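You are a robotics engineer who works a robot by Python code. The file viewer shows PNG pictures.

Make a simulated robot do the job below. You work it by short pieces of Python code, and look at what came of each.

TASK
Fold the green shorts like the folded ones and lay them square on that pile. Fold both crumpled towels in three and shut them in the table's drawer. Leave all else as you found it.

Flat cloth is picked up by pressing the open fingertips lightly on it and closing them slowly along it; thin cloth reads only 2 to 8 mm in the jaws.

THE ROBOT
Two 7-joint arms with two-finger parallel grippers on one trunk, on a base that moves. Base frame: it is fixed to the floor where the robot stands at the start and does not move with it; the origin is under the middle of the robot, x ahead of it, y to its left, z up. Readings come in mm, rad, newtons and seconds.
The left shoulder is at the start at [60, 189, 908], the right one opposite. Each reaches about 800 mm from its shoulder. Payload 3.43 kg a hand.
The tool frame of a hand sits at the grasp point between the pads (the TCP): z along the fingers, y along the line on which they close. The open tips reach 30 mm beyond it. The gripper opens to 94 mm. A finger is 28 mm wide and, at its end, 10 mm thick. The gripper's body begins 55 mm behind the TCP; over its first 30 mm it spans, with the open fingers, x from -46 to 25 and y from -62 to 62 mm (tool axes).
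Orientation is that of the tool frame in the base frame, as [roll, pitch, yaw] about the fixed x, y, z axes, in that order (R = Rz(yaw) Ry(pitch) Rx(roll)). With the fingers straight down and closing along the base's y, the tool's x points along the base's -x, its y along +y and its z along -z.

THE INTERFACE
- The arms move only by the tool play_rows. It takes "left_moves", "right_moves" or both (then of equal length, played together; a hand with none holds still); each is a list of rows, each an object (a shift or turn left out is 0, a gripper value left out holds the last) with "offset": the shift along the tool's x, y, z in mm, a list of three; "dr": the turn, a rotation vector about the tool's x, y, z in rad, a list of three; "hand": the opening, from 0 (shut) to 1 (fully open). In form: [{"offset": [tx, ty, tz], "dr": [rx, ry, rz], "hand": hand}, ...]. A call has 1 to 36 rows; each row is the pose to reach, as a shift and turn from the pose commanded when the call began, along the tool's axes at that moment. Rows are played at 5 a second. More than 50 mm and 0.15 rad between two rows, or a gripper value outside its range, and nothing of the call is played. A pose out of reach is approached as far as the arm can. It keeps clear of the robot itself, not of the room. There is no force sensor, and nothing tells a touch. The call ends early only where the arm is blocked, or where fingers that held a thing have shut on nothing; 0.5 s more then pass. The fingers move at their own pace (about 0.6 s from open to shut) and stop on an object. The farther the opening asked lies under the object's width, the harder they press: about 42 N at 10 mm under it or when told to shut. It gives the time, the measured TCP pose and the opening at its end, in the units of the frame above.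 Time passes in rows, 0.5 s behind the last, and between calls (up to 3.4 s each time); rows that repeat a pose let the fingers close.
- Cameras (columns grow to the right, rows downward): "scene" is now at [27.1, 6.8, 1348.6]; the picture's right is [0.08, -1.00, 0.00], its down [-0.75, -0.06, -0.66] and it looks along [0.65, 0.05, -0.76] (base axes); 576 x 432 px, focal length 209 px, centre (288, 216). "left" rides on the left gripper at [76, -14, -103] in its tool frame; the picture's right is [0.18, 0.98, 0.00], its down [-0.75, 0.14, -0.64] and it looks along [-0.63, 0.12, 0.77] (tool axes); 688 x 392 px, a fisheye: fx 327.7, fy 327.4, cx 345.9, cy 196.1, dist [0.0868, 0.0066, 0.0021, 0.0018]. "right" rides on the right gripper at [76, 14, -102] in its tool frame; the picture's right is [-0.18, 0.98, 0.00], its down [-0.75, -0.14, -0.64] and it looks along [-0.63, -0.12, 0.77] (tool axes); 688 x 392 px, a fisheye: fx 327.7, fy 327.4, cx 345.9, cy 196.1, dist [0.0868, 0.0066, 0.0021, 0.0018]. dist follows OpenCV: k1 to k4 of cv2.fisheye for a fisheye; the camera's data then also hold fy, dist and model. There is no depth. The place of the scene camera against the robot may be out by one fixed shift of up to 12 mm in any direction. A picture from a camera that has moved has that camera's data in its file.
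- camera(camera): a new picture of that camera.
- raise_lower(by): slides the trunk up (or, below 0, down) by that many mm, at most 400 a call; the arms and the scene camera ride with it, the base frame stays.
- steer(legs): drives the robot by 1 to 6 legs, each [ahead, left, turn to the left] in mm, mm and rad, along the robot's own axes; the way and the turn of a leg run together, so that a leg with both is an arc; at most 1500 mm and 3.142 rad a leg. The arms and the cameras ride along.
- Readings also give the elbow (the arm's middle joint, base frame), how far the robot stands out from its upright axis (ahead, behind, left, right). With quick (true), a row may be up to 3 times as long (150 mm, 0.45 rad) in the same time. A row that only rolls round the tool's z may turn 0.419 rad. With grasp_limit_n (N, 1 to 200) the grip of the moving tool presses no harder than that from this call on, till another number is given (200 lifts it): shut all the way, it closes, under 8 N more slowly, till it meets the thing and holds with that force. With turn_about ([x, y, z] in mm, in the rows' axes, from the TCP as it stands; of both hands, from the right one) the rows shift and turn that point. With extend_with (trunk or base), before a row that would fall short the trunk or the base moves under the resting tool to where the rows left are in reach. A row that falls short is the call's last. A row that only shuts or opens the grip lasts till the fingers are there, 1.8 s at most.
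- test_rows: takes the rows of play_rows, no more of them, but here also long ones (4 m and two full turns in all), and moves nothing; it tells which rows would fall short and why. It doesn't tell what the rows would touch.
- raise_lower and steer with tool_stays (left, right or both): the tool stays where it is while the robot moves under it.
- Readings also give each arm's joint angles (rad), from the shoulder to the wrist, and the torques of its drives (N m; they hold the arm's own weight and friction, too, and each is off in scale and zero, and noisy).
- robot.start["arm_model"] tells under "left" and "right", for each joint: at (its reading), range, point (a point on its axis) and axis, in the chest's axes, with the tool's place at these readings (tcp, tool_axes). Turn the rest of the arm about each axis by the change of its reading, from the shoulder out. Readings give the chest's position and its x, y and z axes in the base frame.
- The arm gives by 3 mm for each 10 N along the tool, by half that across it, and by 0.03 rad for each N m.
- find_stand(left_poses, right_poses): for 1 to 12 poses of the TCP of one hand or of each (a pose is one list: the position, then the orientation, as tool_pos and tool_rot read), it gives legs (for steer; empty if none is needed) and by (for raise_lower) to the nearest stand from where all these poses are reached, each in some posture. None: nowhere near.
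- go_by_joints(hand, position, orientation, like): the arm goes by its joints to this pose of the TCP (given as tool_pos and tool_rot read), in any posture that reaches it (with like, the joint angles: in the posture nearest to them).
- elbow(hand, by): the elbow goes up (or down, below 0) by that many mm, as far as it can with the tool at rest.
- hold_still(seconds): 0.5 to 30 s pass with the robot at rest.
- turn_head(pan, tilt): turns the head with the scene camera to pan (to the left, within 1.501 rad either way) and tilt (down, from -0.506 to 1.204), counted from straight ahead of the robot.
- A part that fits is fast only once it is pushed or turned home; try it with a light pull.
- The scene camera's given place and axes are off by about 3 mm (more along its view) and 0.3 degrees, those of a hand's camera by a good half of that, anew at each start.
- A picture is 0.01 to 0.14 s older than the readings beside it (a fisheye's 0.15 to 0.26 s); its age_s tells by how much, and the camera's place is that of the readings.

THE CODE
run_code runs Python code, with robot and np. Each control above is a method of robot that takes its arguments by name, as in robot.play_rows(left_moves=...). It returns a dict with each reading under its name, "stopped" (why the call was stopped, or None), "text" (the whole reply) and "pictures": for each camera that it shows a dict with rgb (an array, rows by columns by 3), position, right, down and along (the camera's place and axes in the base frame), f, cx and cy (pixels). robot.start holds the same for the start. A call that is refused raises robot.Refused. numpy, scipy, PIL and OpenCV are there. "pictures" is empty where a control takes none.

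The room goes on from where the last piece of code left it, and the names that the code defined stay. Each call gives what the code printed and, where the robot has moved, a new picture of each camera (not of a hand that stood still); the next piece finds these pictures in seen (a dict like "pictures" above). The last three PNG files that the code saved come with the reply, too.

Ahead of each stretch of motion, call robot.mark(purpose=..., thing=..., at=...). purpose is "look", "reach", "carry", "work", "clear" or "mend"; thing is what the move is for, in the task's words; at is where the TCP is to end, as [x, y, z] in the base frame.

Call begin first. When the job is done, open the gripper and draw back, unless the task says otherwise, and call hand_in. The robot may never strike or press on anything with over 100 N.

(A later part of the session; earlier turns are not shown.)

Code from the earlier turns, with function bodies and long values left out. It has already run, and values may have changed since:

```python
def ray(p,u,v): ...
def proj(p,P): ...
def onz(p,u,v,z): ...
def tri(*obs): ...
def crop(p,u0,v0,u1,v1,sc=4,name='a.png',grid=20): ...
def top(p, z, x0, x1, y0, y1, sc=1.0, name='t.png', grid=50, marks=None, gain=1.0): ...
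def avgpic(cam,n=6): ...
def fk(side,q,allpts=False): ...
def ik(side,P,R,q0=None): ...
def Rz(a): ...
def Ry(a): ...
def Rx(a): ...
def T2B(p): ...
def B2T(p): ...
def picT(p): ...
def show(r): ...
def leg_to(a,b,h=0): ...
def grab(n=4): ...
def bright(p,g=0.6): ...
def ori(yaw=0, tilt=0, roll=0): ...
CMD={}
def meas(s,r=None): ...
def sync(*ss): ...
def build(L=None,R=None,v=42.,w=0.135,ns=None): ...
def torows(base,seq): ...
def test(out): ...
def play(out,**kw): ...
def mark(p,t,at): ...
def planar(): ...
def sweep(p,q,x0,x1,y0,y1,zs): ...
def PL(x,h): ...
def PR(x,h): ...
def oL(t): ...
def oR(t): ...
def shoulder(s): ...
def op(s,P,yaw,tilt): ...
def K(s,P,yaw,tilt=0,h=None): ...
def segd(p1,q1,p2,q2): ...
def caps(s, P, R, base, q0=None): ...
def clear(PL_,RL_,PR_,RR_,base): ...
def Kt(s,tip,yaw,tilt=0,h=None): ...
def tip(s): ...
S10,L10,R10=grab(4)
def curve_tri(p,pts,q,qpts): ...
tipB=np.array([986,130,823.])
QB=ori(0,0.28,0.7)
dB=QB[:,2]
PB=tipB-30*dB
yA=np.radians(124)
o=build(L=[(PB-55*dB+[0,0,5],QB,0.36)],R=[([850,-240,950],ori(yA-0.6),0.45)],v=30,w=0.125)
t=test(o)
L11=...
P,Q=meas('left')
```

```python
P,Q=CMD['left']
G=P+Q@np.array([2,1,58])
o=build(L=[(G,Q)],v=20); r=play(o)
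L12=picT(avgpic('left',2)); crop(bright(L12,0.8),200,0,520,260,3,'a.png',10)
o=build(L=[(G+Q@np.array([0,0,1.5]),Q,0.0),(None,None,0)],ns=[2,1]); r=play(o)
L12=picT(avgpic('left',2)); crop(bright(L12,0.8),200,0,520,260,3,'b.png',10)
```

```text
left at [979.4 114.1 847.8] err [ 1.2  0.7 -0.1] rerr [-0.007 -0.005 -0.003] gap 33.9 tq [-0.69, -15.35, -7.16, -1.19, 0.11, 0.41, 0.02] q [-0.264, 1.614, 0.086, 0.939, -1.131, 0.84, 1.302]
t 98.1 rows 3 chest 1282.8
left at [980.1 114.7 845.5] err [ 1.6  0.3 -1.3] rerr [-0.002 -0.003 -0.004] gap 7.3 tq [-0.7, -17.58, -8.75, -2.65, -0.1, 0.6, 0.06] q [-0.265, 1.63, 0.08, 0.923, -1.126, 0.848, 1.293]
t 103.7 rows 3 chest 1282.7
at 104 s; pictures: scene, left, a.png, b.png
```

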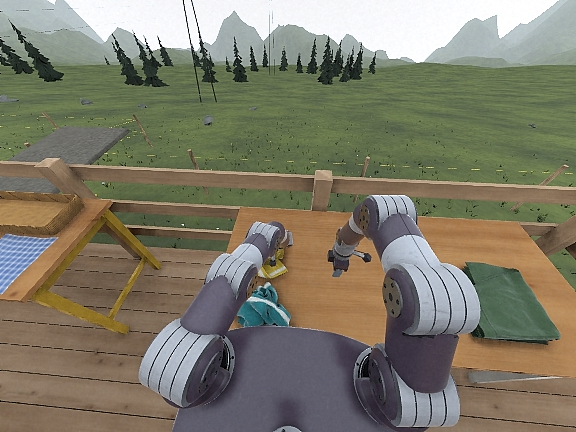

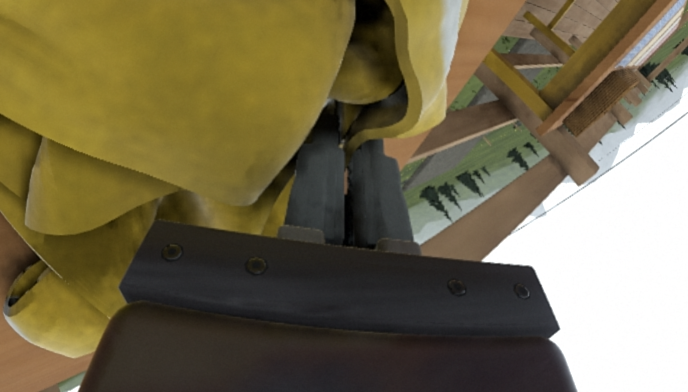

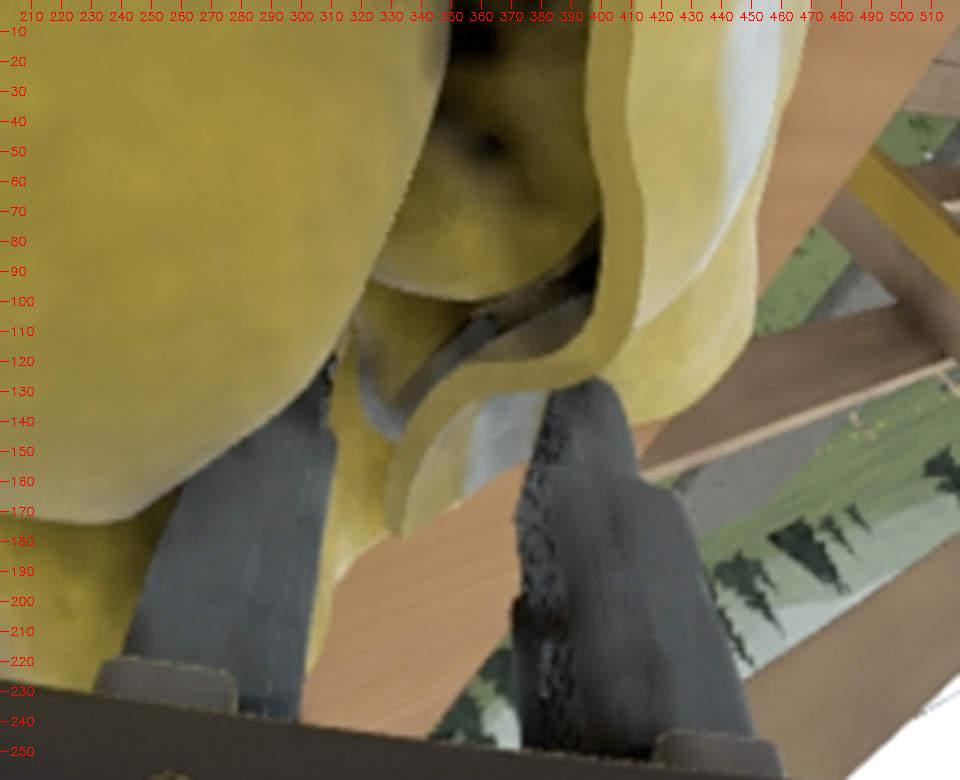

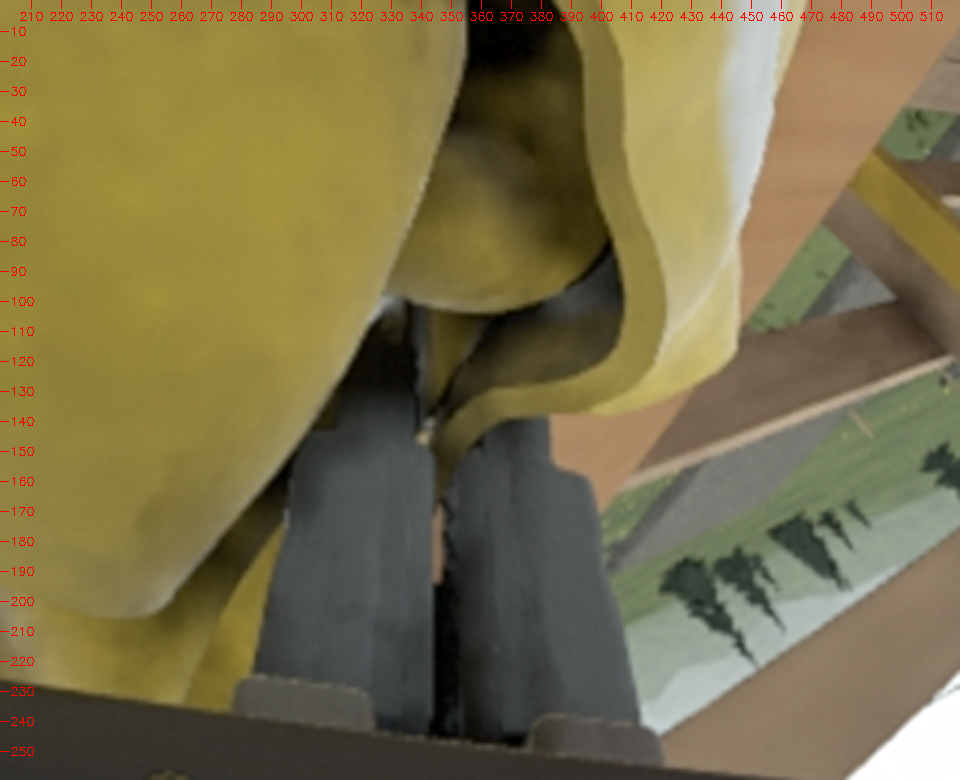

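```python
mark('work','yellow towel',[900,190,930])
P,Q=CMD['left']
o=build(L=[(P+[-8,12,45],Q)],v=20); r=play(o)
S12,L12,R12=grab(2); crop(bright(L12,0.7),200,0,520,260,4,'a.png',10); crop(bright(S12,0.8),230,215,320,300,10,'b.png',10)
```

```text
left at [971.4 127.5 891.3] err [ 0.9  1.2 -0.5] rerr [-0.003 -0.003 -0.004] gap 7.3 tq [-0.95, -17.24, -9.19, -2.41, -0.08, 0.88, 0.03] q [-0.243, 1.403, 0.169, 1.133, -1.204, 0.806, 1.379]
t 104.7 rows 3 chest 1282.7
at 105 s; pictures: scene, left, a.png, b.png
```

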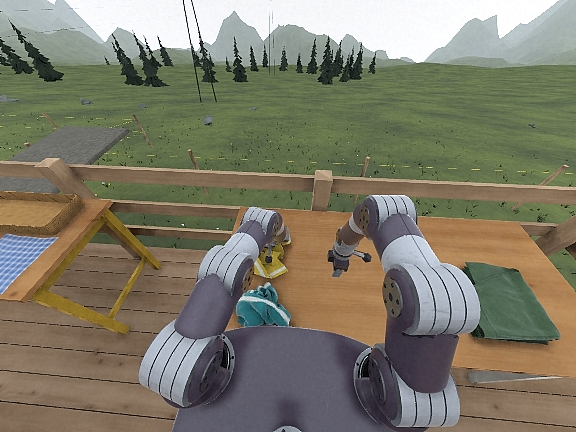

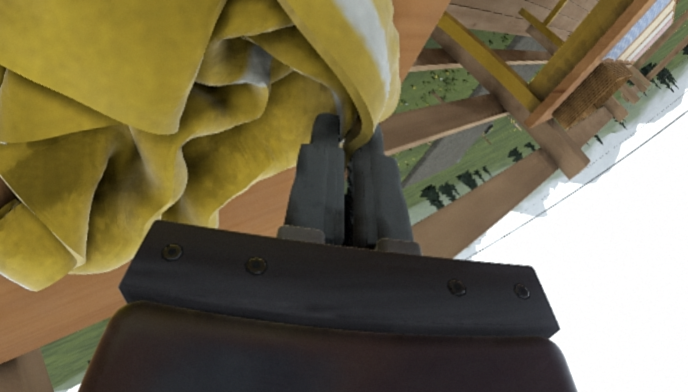

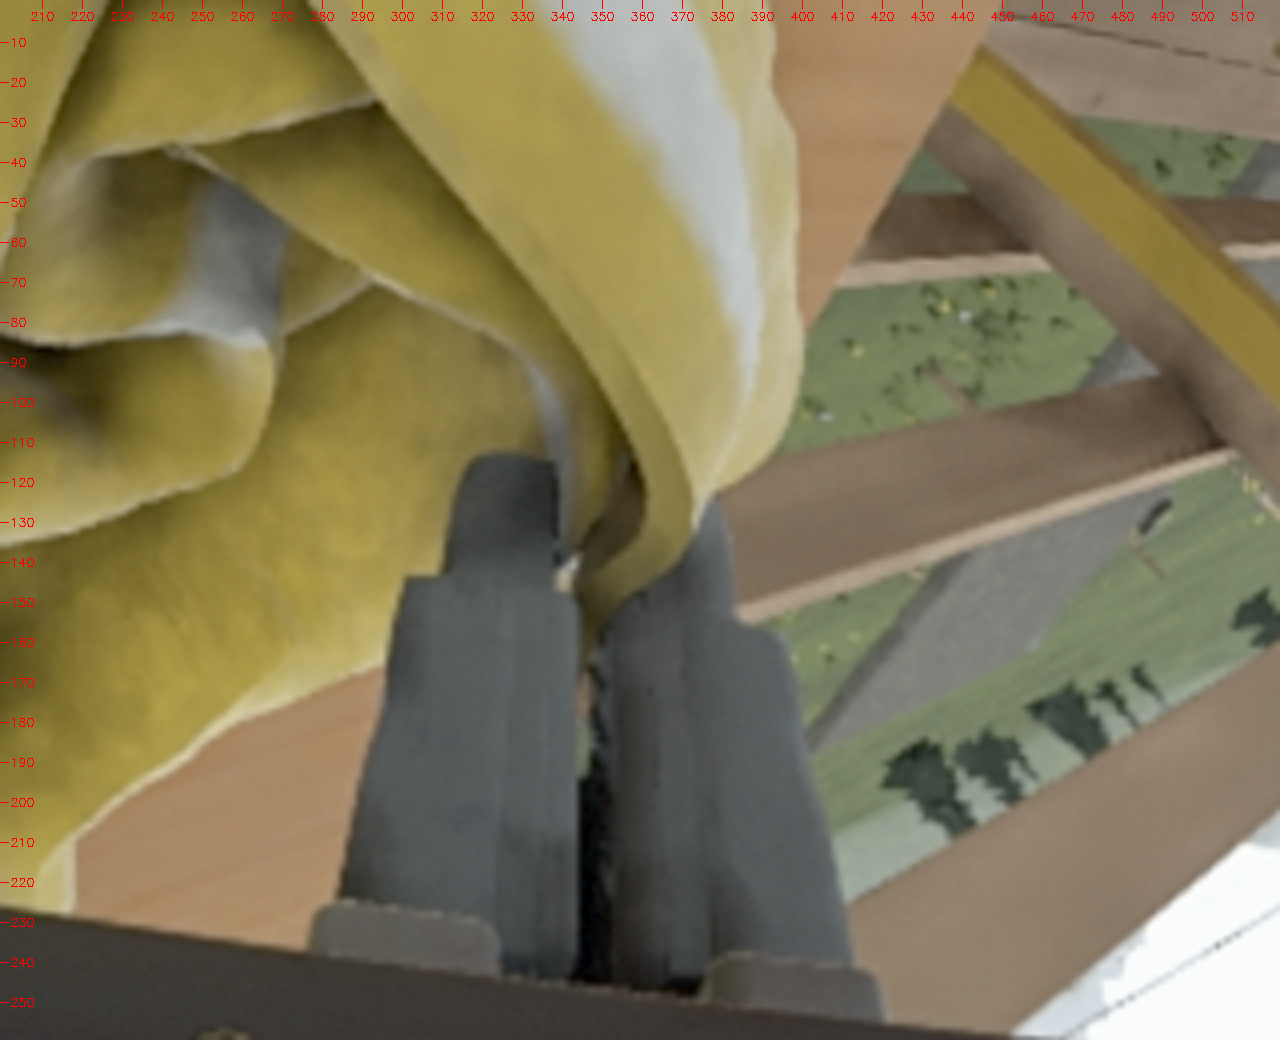

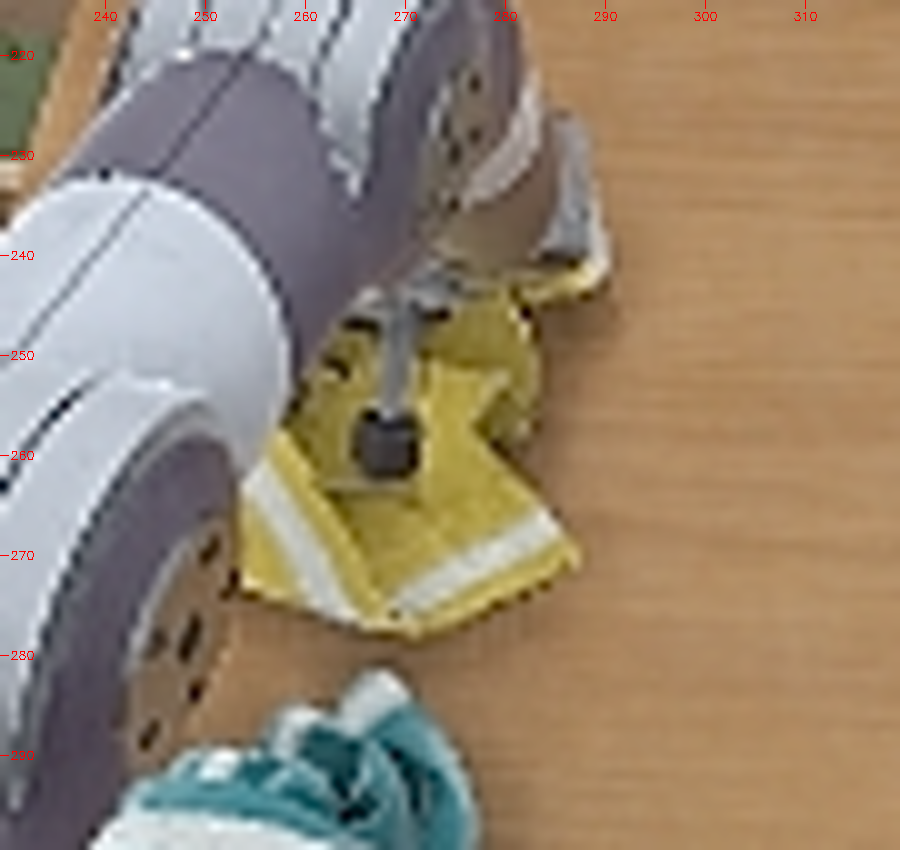

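```python
mark('mend','yellow towel',[975,120,876])
P,Q=CMD['left']
o=build(L=[(P+[4,0,-15],Q,0.4)],ns=[3]); r=play(o)
S12,L12,R12=grab(2); crop(bright(L12,0.7),200,0,520,260,4,'a.png',10)
```

```text
left at [975.5 126.8 876. ] err [ 0.9  0.5 -0.8] rerr [-0.002  0.001 -0.004] gap 37.4 tq [-0.97, -18.34, -8.66, -2.2, -0.21, 0.66, 0.09] q [-0.241, 1.475, 0.145, 1.063, -1.18, 0.819, 1.344]
t 105.8 rows 3 chest 1282.7
at 106 s; pictures: scene, left, a.png
```

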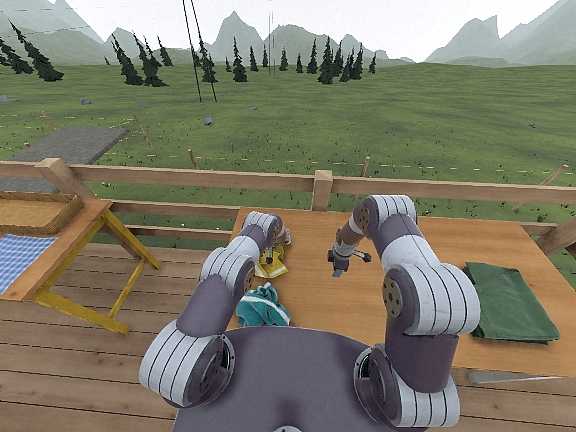

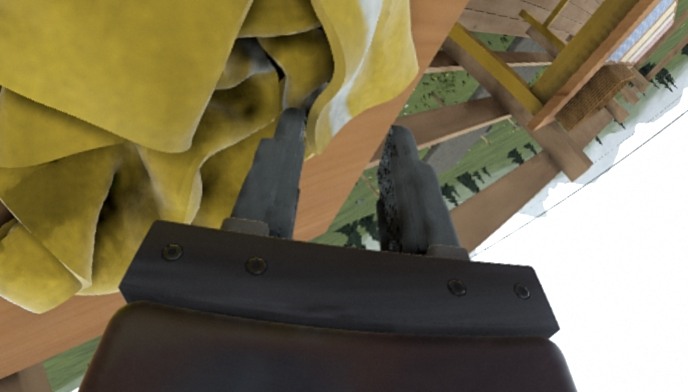

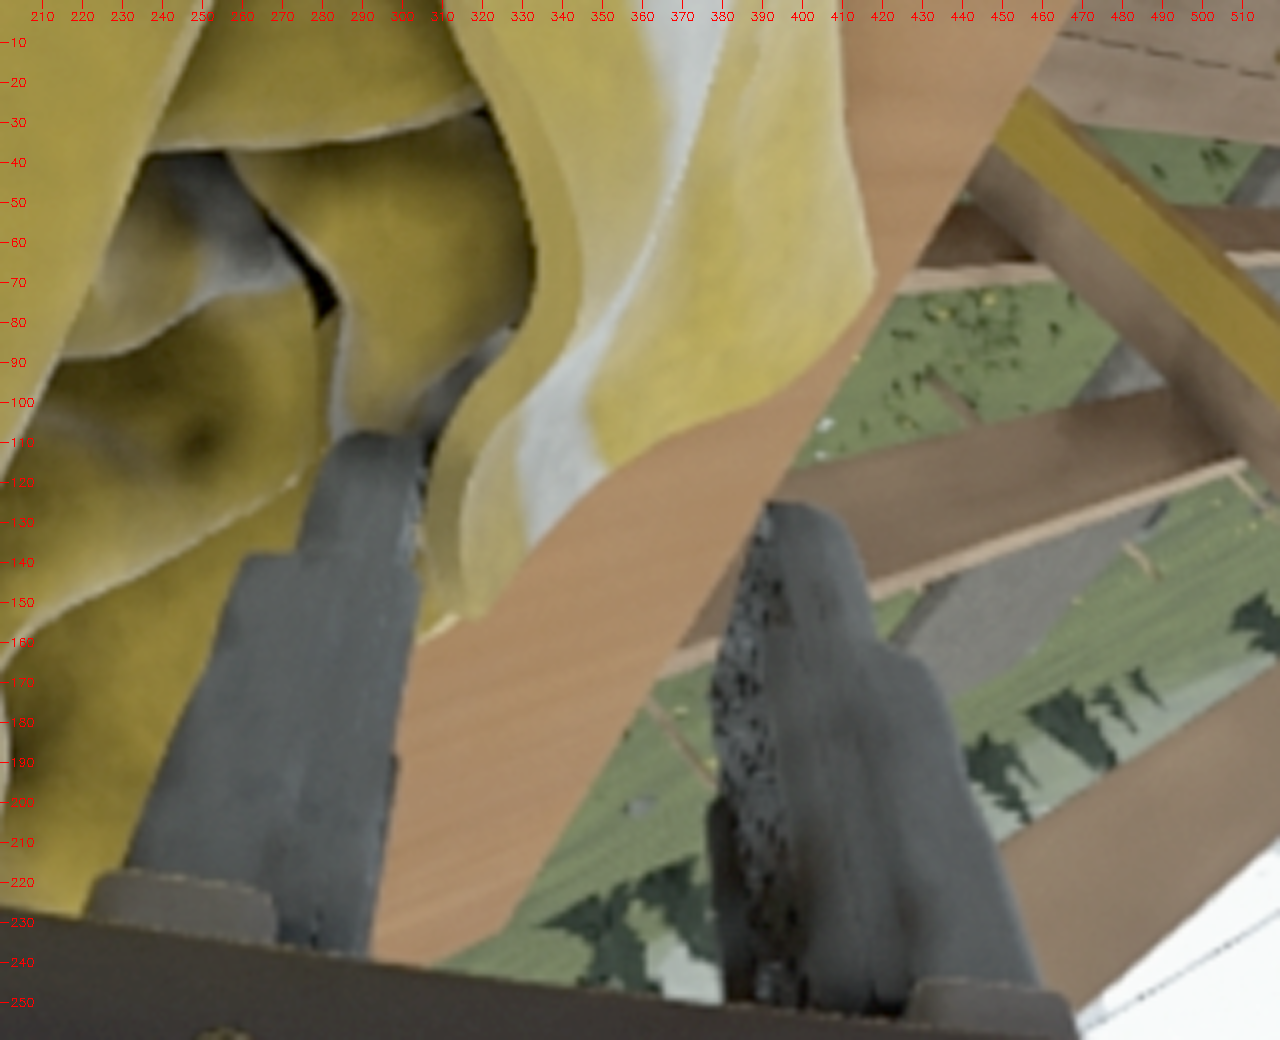

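```python
P,Q=CMD['left']
o=build(L=[(P+Q@np.array([0,4,9]),Q,0.36),(P+Q@np.array([0,0,12]),Q,0.0),(None,None,0)],ns=[2,3,1]); r=play(o)
S12,L12,R12=grab(2); crop(bright(L12,0.7),200,0,520,260,4,'a.png',10)
```

```text
left at [977.8 134.4 866.6] err [ 0.8  0.4 -1.4] rerr [-0.001 -0.003 -0.004] gap 2.4 tq [-0.62, -17.51, -9.17, -2.55, -0.17, 0.77, 0.09] q [-0.225, 1.51, 0.141, 1.028, -1.194, 0.813, 1.339]
t 107.4 rows 6 chest 1282.7
at 107 s; pictures: scene, left, a.png
```

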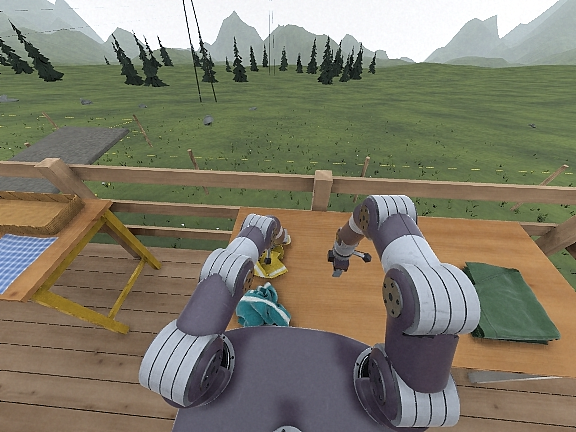

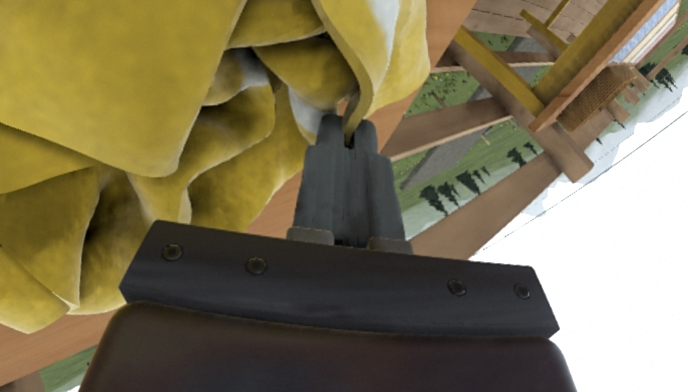

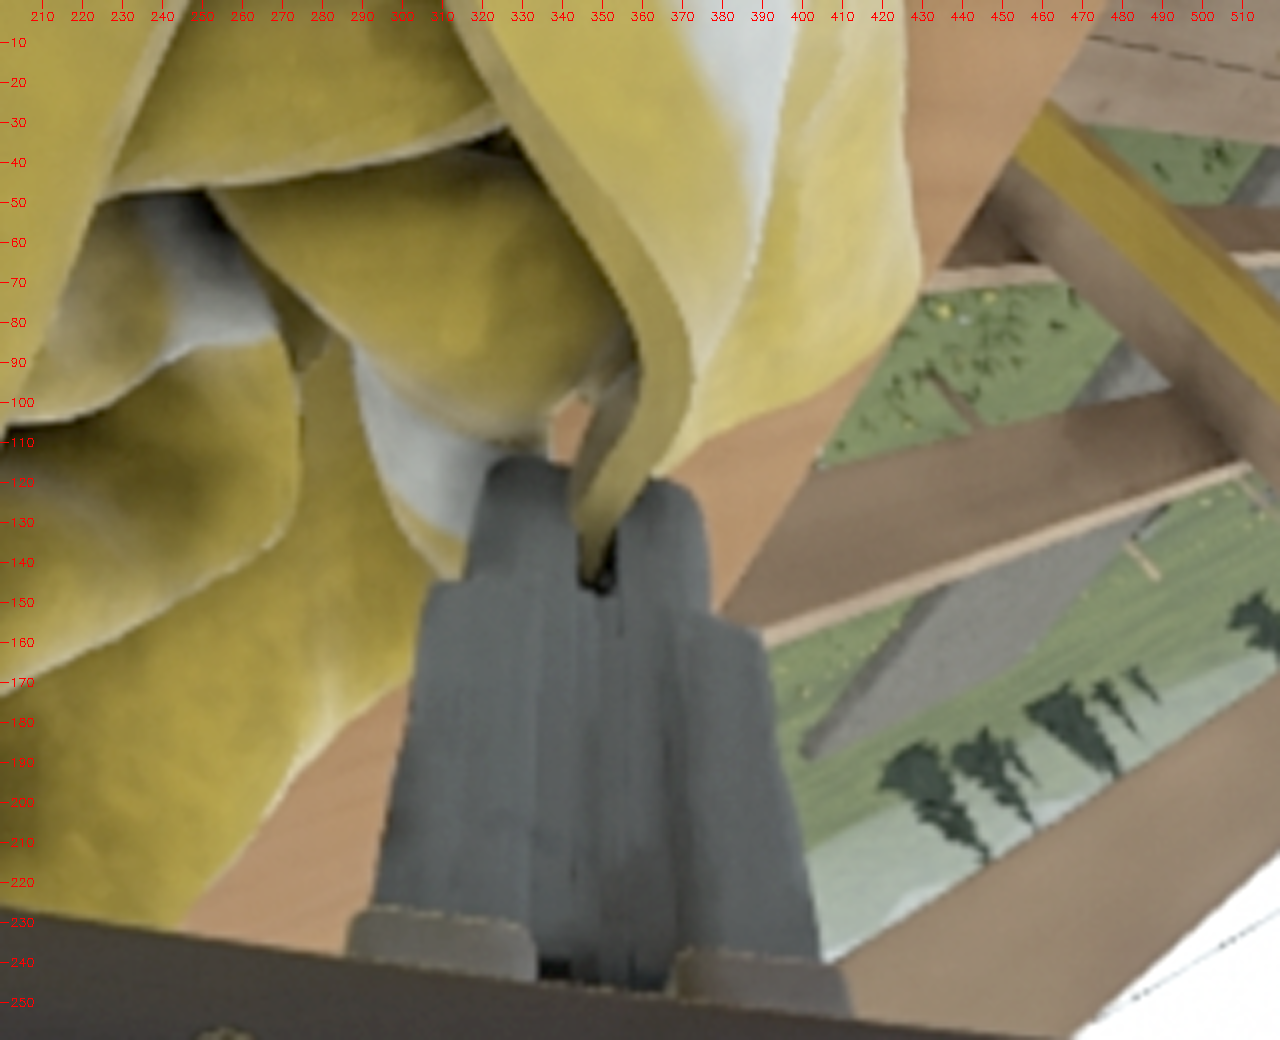

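```python
mark('reach','yellow towel',[897,-15,830])
B1=(418,-83,0,1282)
Lk=[(np.array([955,165,895.]),ori(0.25,0.2,0.35)),Kt('left',[925,185,880],0.9,0.0)]
Rk=[([865,-150,935],ori(yA-0.3)),([895,-18,885],ori(yA),0.45)]
print([clear(a[0],a[1],b[0],b[1],B1) for a,b in zip(Lk,Rk)])
o=build(L=Lk,R=Rk,v=30,w=0.11); t=test(o)
if 'every row' in t['text']:
    r=play(o); S13,L13,R13=grab(2)
    top(bright(R13,0.8),803,800,1020,-120,120,4,'b.png',20,marks=[(895,-18)])
```

```text
[(160, np.float64(0.0), np.float64(0.0), array([-1.13,  0.39]), array([0.  , 0.41])), (74, np.float64(0.0), np.float64(0.0), array([-0.  ,  0.44]), array([0.  , 0.63]))]
rows 11 every row is in reach
left at [925.7 185.6 909.2] err [ 0.7  0.6 -0.8] rerr [-0.001 -0.001 -0.002] gap 2.4 tq [-0.66, -16.72, -9.15, -2.3, 0.38, 0.12, 0.14] q [0.173, 1.22, 0.061, 1.445, 0.002, 0.412, 0.726]
right at [895.1 -18.2 885.3] err [ 0.1 -0.2  0.3] rerr [-0.001  0.001  0.   ] gap 42.7 tq [0.0, -14.67, -8.97, -3.6, -0.13, 0.1, -0.08] q [-0.545, 1.171, 0.52, 0.826, 0.0, 0.623, -1.623]
t 111.0 rows 11 chest 1282.6
at 111 s; pictures: scene, right, left, b.png
```

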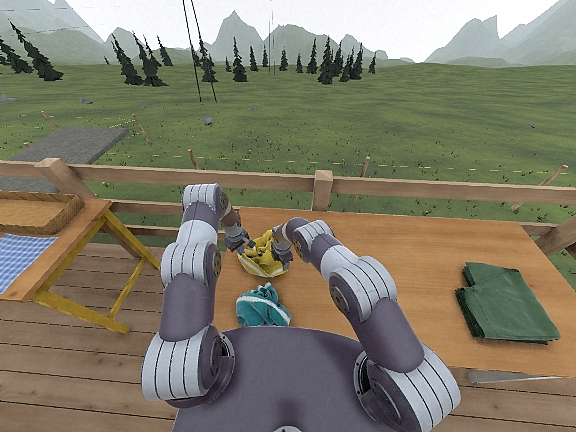

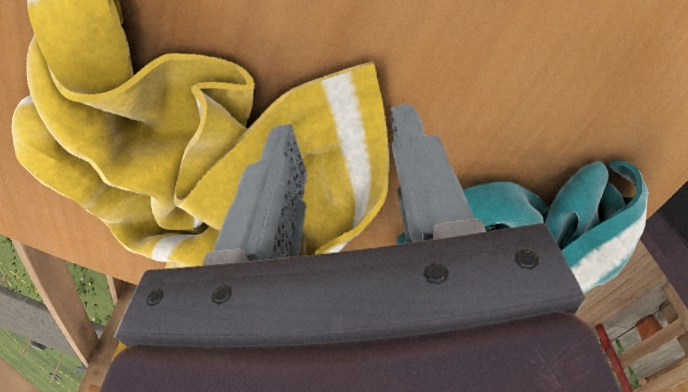

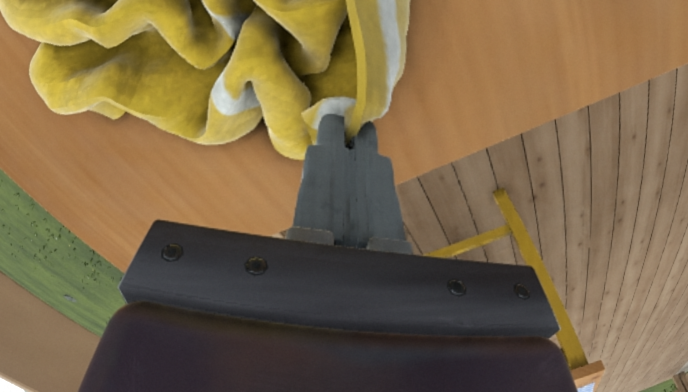

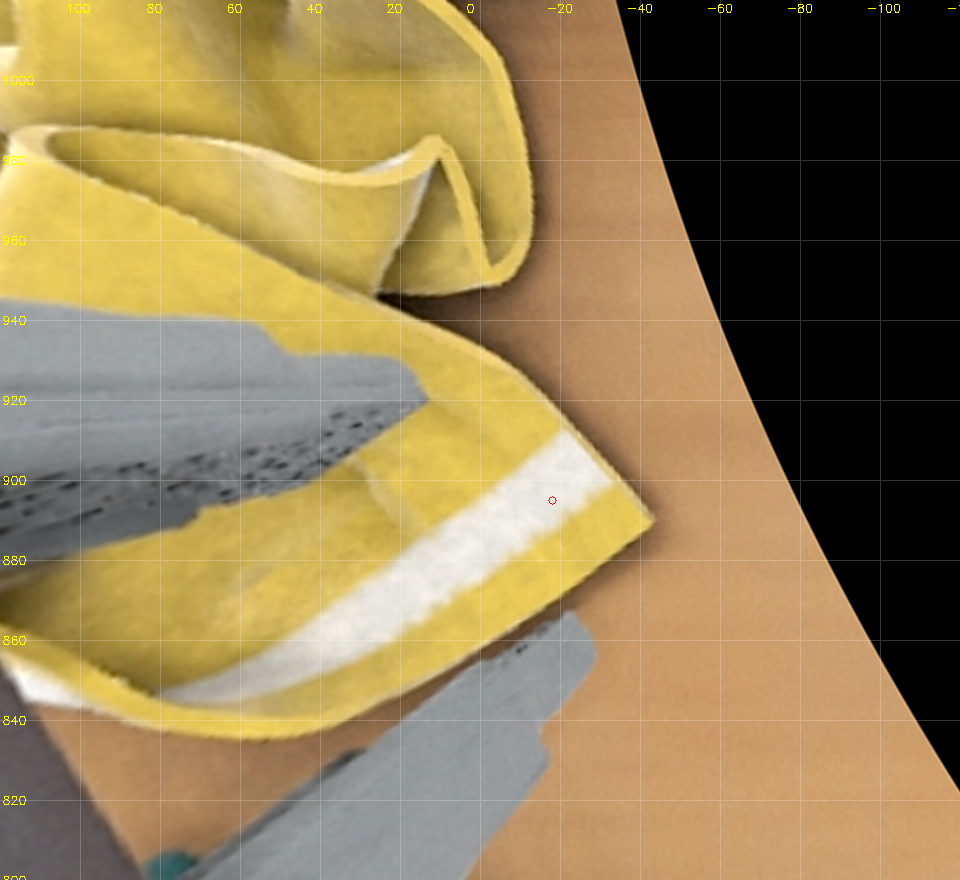

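```python
yA=np.radians(127)
o=build(R=[([891.5,-18,845],ori(yA)),([891.5,-18,829.5],None,0.45),([891.5,-18,829],None,0.2),([891.5,-18,829.5],None,0.0),(None,None,0)],ns=[2,2,2,2,1]); r=play(o)
R14=picT(avgpic('right',2)); crop(bright(R14,0.8),200,20,520,260,3,'a.png',10)
```

```text
right at [892.7 -17.2 831.6] err [1.2 0.8 2.1] rerr [ 0.002 -0.003  0.002] gap 6.6 tq [-0.12, -11.11, -5.7, -1.71, -0.15, 0.53, -0.07] q [-0.548, 1.372, 0.459, 0.702, 0.0, 0.602, -1.672]
t 119.0 rows 9 chest 1282.6
at 119 s; pictures: scene, right, a.png
```

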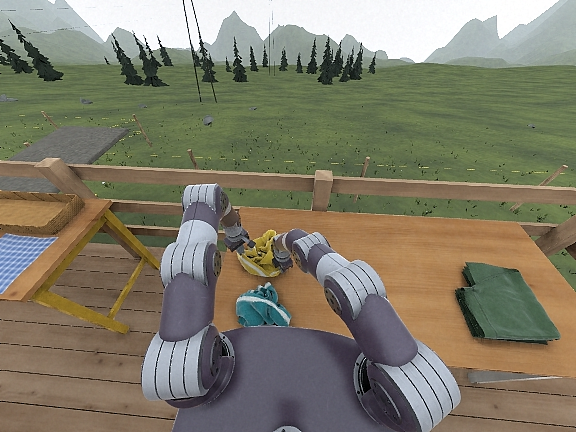

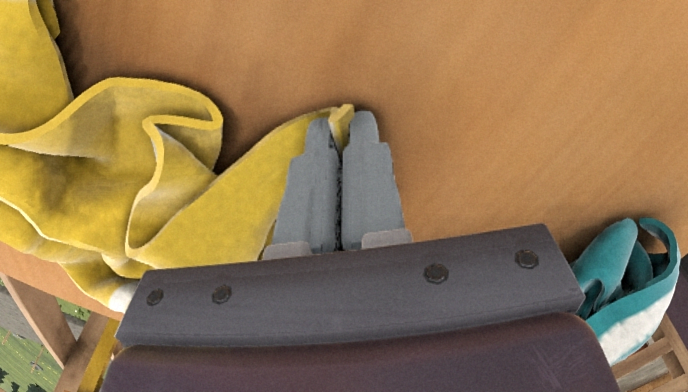

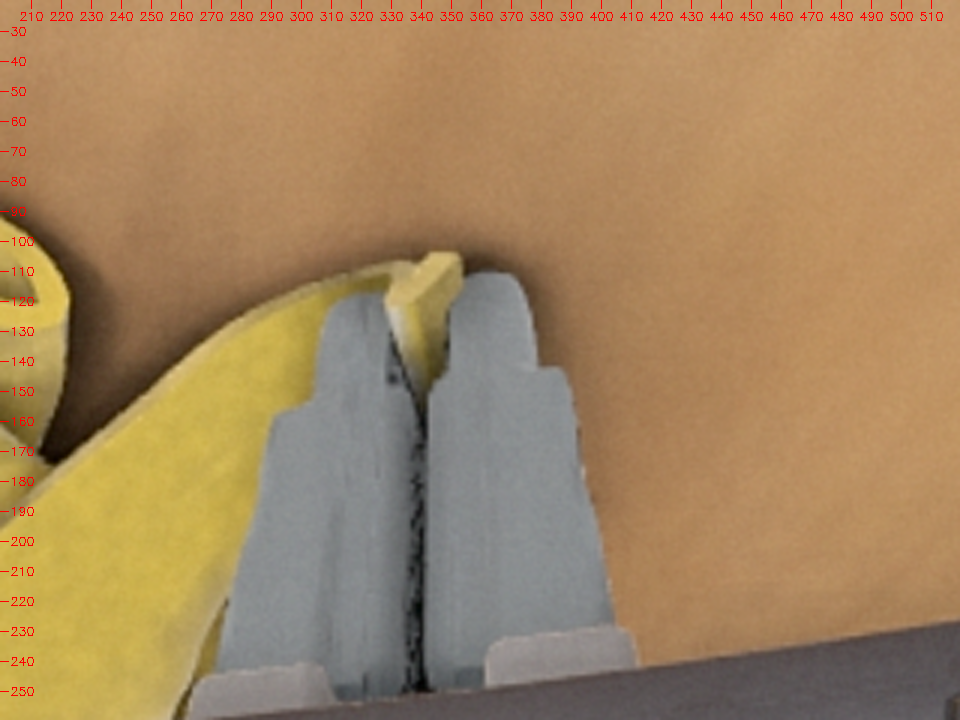

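```python
mark('work','yellow towel',[980,-250,1330])
Y=np.pi/2
Lk=[Kt('left',[925,165,930],1.25,0.05),Kt('left',[950,40,1100],Y,0.25),Kt('left',[980,-125,1310],Y,0.58)]
Rk=[Kt('right',[900,-55,900],1.9,0.05),Kt('right',[945,-200,1088],Y,0.25),Kt('right',[980,-372,1298],Y,0.58)]
o=build(L=Lk,R=Rk,v=36,w=0.12); t=test(o)
if 'every row' in t['text']:
    r=play(o); S13,L13,R13=grab(1)
```

```text
rows 18 every row is in reach
left at [ 965.7 -115.9 1334.9] err [ 0.6  2.1 -0.2] rerr [0.    0.002 0.005] gap 2.4 tq [-0.8, -13.03, -9.49, -5.98, 0.21, -0.69, 0.11] q [-0.428, 0.468, -0.141, 1.58, 0.003, 0.654, 2.004]
right at [ 962.1 -367.5 1323.2] err [-1.8  1.2  0.1] rerr [ 0.003  0.005 -0.   ] gap 5.9 tq [0.03, -8.52, -9.84, -6.12, -0.12, -0.7, -0.1] q [0.194, 0.038, 0.49, 1.41, -0.007, 0.627, -1.761]
t 123.8 rows 18 chest 1282.7
at 125 s; pictures: scene, right, left
```

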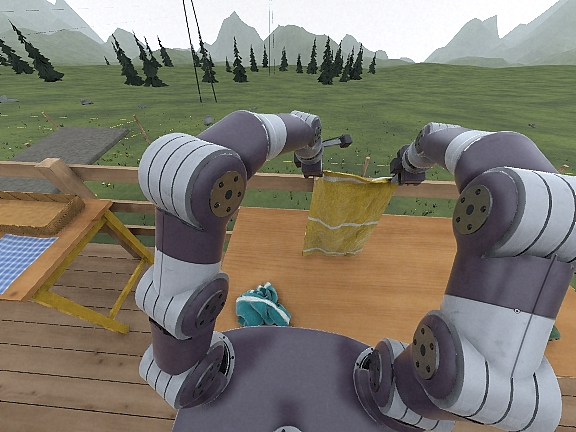

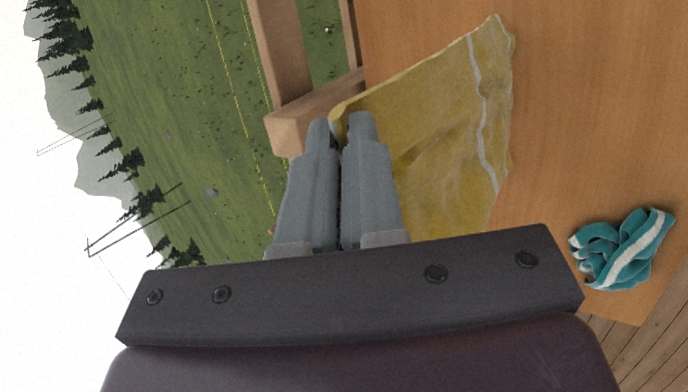

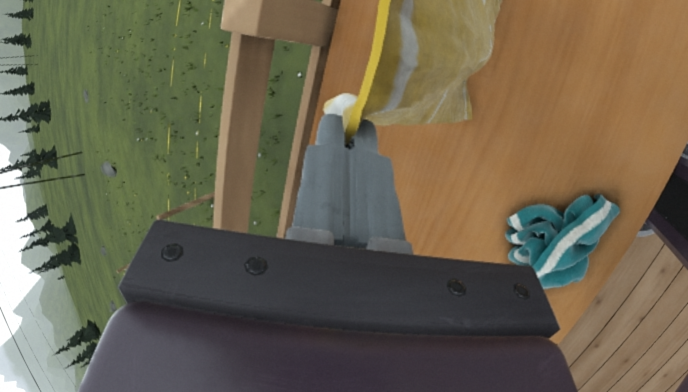

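```python
S13=picT(avgpic('scene',3)); R13=picT(avgpic('right',1)); L13=picT(avgpic('left',1))
crop(bright(S13,0.8),280,150,420,280,8,'a.png',10); crop(bright(R13,0.8),320,0,540,250,4,'b.png',10); crop(bright(L13,0.8),300,0,540,160,4,'c.png',10)
def ona(p,u,v,a):
    o,d=ray(p,u,v); return o+d*(a-o[0])/d[0]
```

```text
at 128 s; pictures: a.png, b.png, c.png
```

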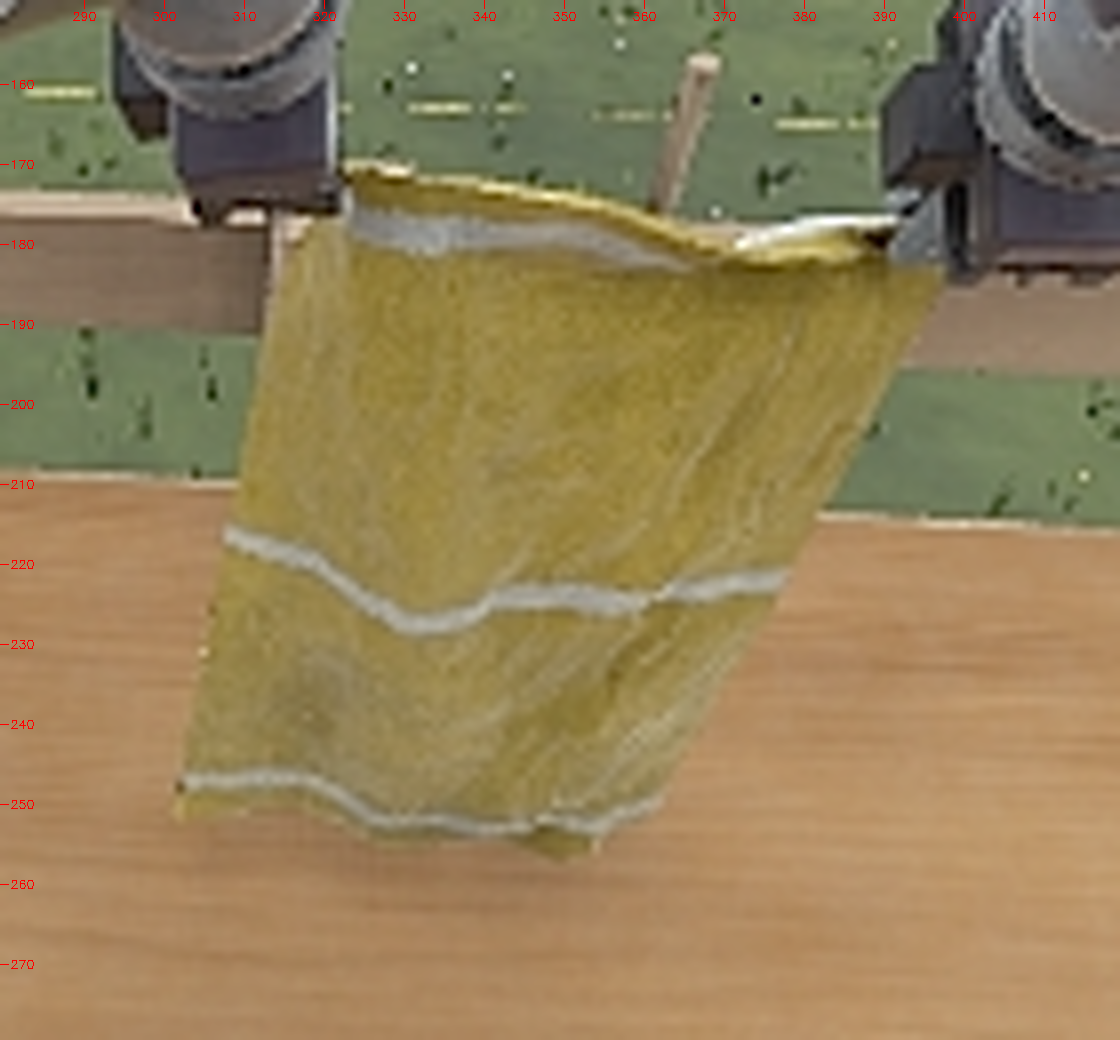

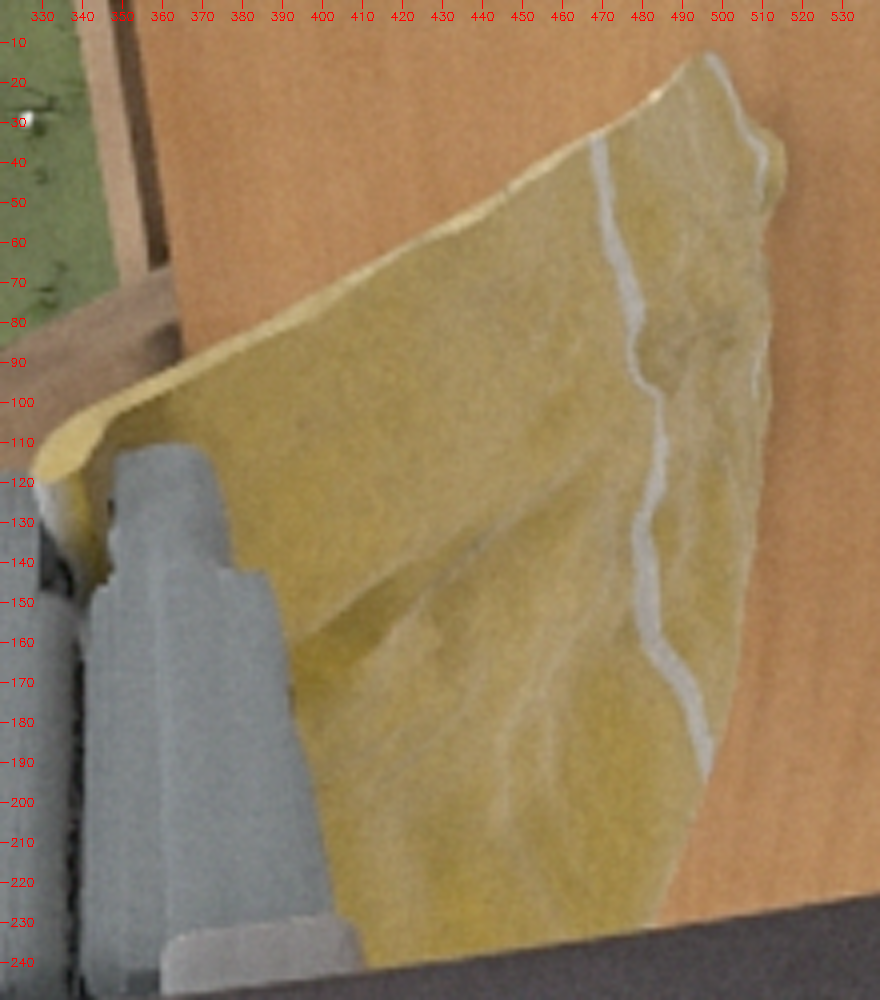

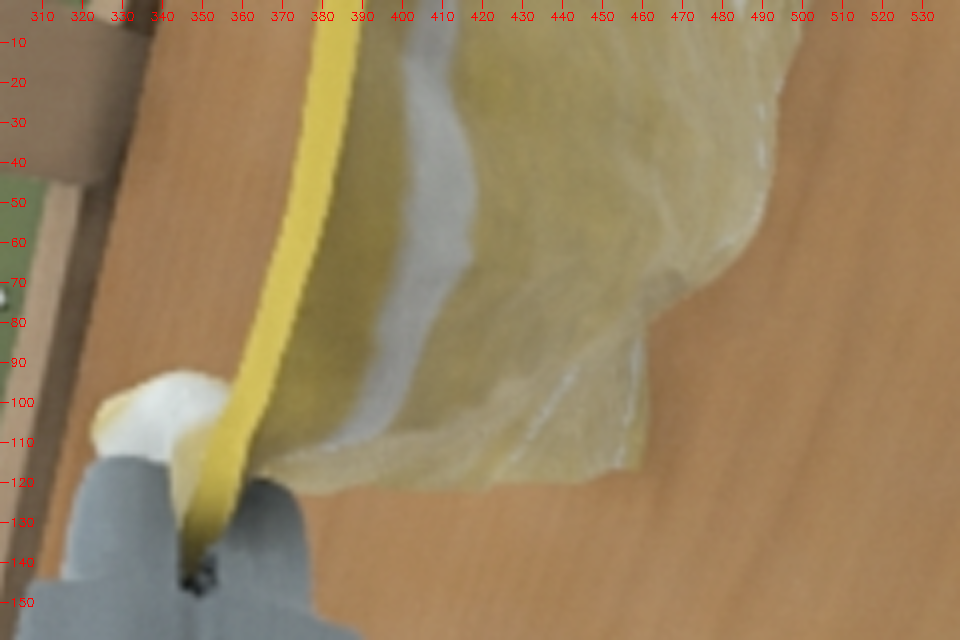

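```python
print(tip('left'),tip('right'))
print('mid R',tri((S13,378,221.5),(R13,469,33)),'bot R stripe',tri((S13,362,250),(R13,497,13)))
print('mid L',tri((S13,307.5,216.5),(L13,427,116)),'bot L',tri((S13,301.5,252),(L13,459,117)))
for uv in[(307.5,216.5),(378,221.5),(301.5,252),(362,250),(349,257),(330,254)]: print(ona(S13,*uv,990).round())
```

```text
[ 980.54175209 -122.81164097 1309.77438177] [ 978.07225682 -370.78300962 1298.01943608]
mid R (array([ 975.5, -386.4, 1101.9]), [5.7, 5.7]) bot R stripe (array([ 988.4, -386.9,  876.7]), [5.0, 5.0])
mid L (array([ 988.6, -114.4, 1098. ]), [2.2, 2.2]) bot L (array([ 980.1, -100.1,  844.9]), [1.0, 1.0])
[ 990. -112. 1098.]
[ 990. -389. 1091.]
[ 990. -102.  828.]
[ 990. -382.  880.]
[ 990. -337.  810.]
[ 990. -242.  826.]
at 128 s; pictures: none, as the robot has not moved
```

```python
mark('work','yellow towel',[655,-250,1000])
bL,bR=-122,-375
def pair(a,h,t,dh=12,da=0,hand=None,bl=None,br=None):
    return Kt('left',[a,bl or bL,800+h],Y,t,hand),Kt('right',[a-da,br or bR,800+h-dh],Y,t,hand)
ks=[pair(1055,485,0.68),pair(985,440,0.5),pair(860,375,0.25),pair(730,295,0.05),pair(668,215,0),pair(655,170,0)]
o=build(L=[k[0] for k in ks],R=[k[1] for k in ks],v=32,w=0.12); t=test(o)
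if 'every row' in t['text']:
    r=play(o); S14,L14,R14=grab(3)
    top(bright(S14,0.8),803,560,1150,-550,50,1.6,'a.png',50)
    top(bright(R14,0.8),803,560,1150,-550,50,1.6,'b.png',50)
    top(bright(L14,0.8),803,560,1150,-350,250,1.6,'c.png',50)
```

```text
rows 22 every row is in reach
left at [ 656.6 -121.7  999.9] err [ 1.6  0.3 -0.1] rerr [-0.003 -0.004  0.002] gap 2.4 tq [-1.05, -11.56, -6.79, -0.33, 0.19, 0.2, 0.1] q [-0.906, 0.644, 0.278, 2.182, -0.024, 0.033, 2.505]
right at [ 654.6 -375.7  988.3] err [-0.4 -0.7  0.3] rerr [0.002 0.002 0.001] gap 5.6 tq [0.3, -5.56, -6.69, -1.1, -0.2, 0.06, -0.06] q [0.532, 0.094, 1.087, 1.976, -0.019, -0.014, -2.084]
t 133.6 rows 22 chest 1278.7
at 134 s; pictures: scene, right, left, a.png, b.png, c.png
```

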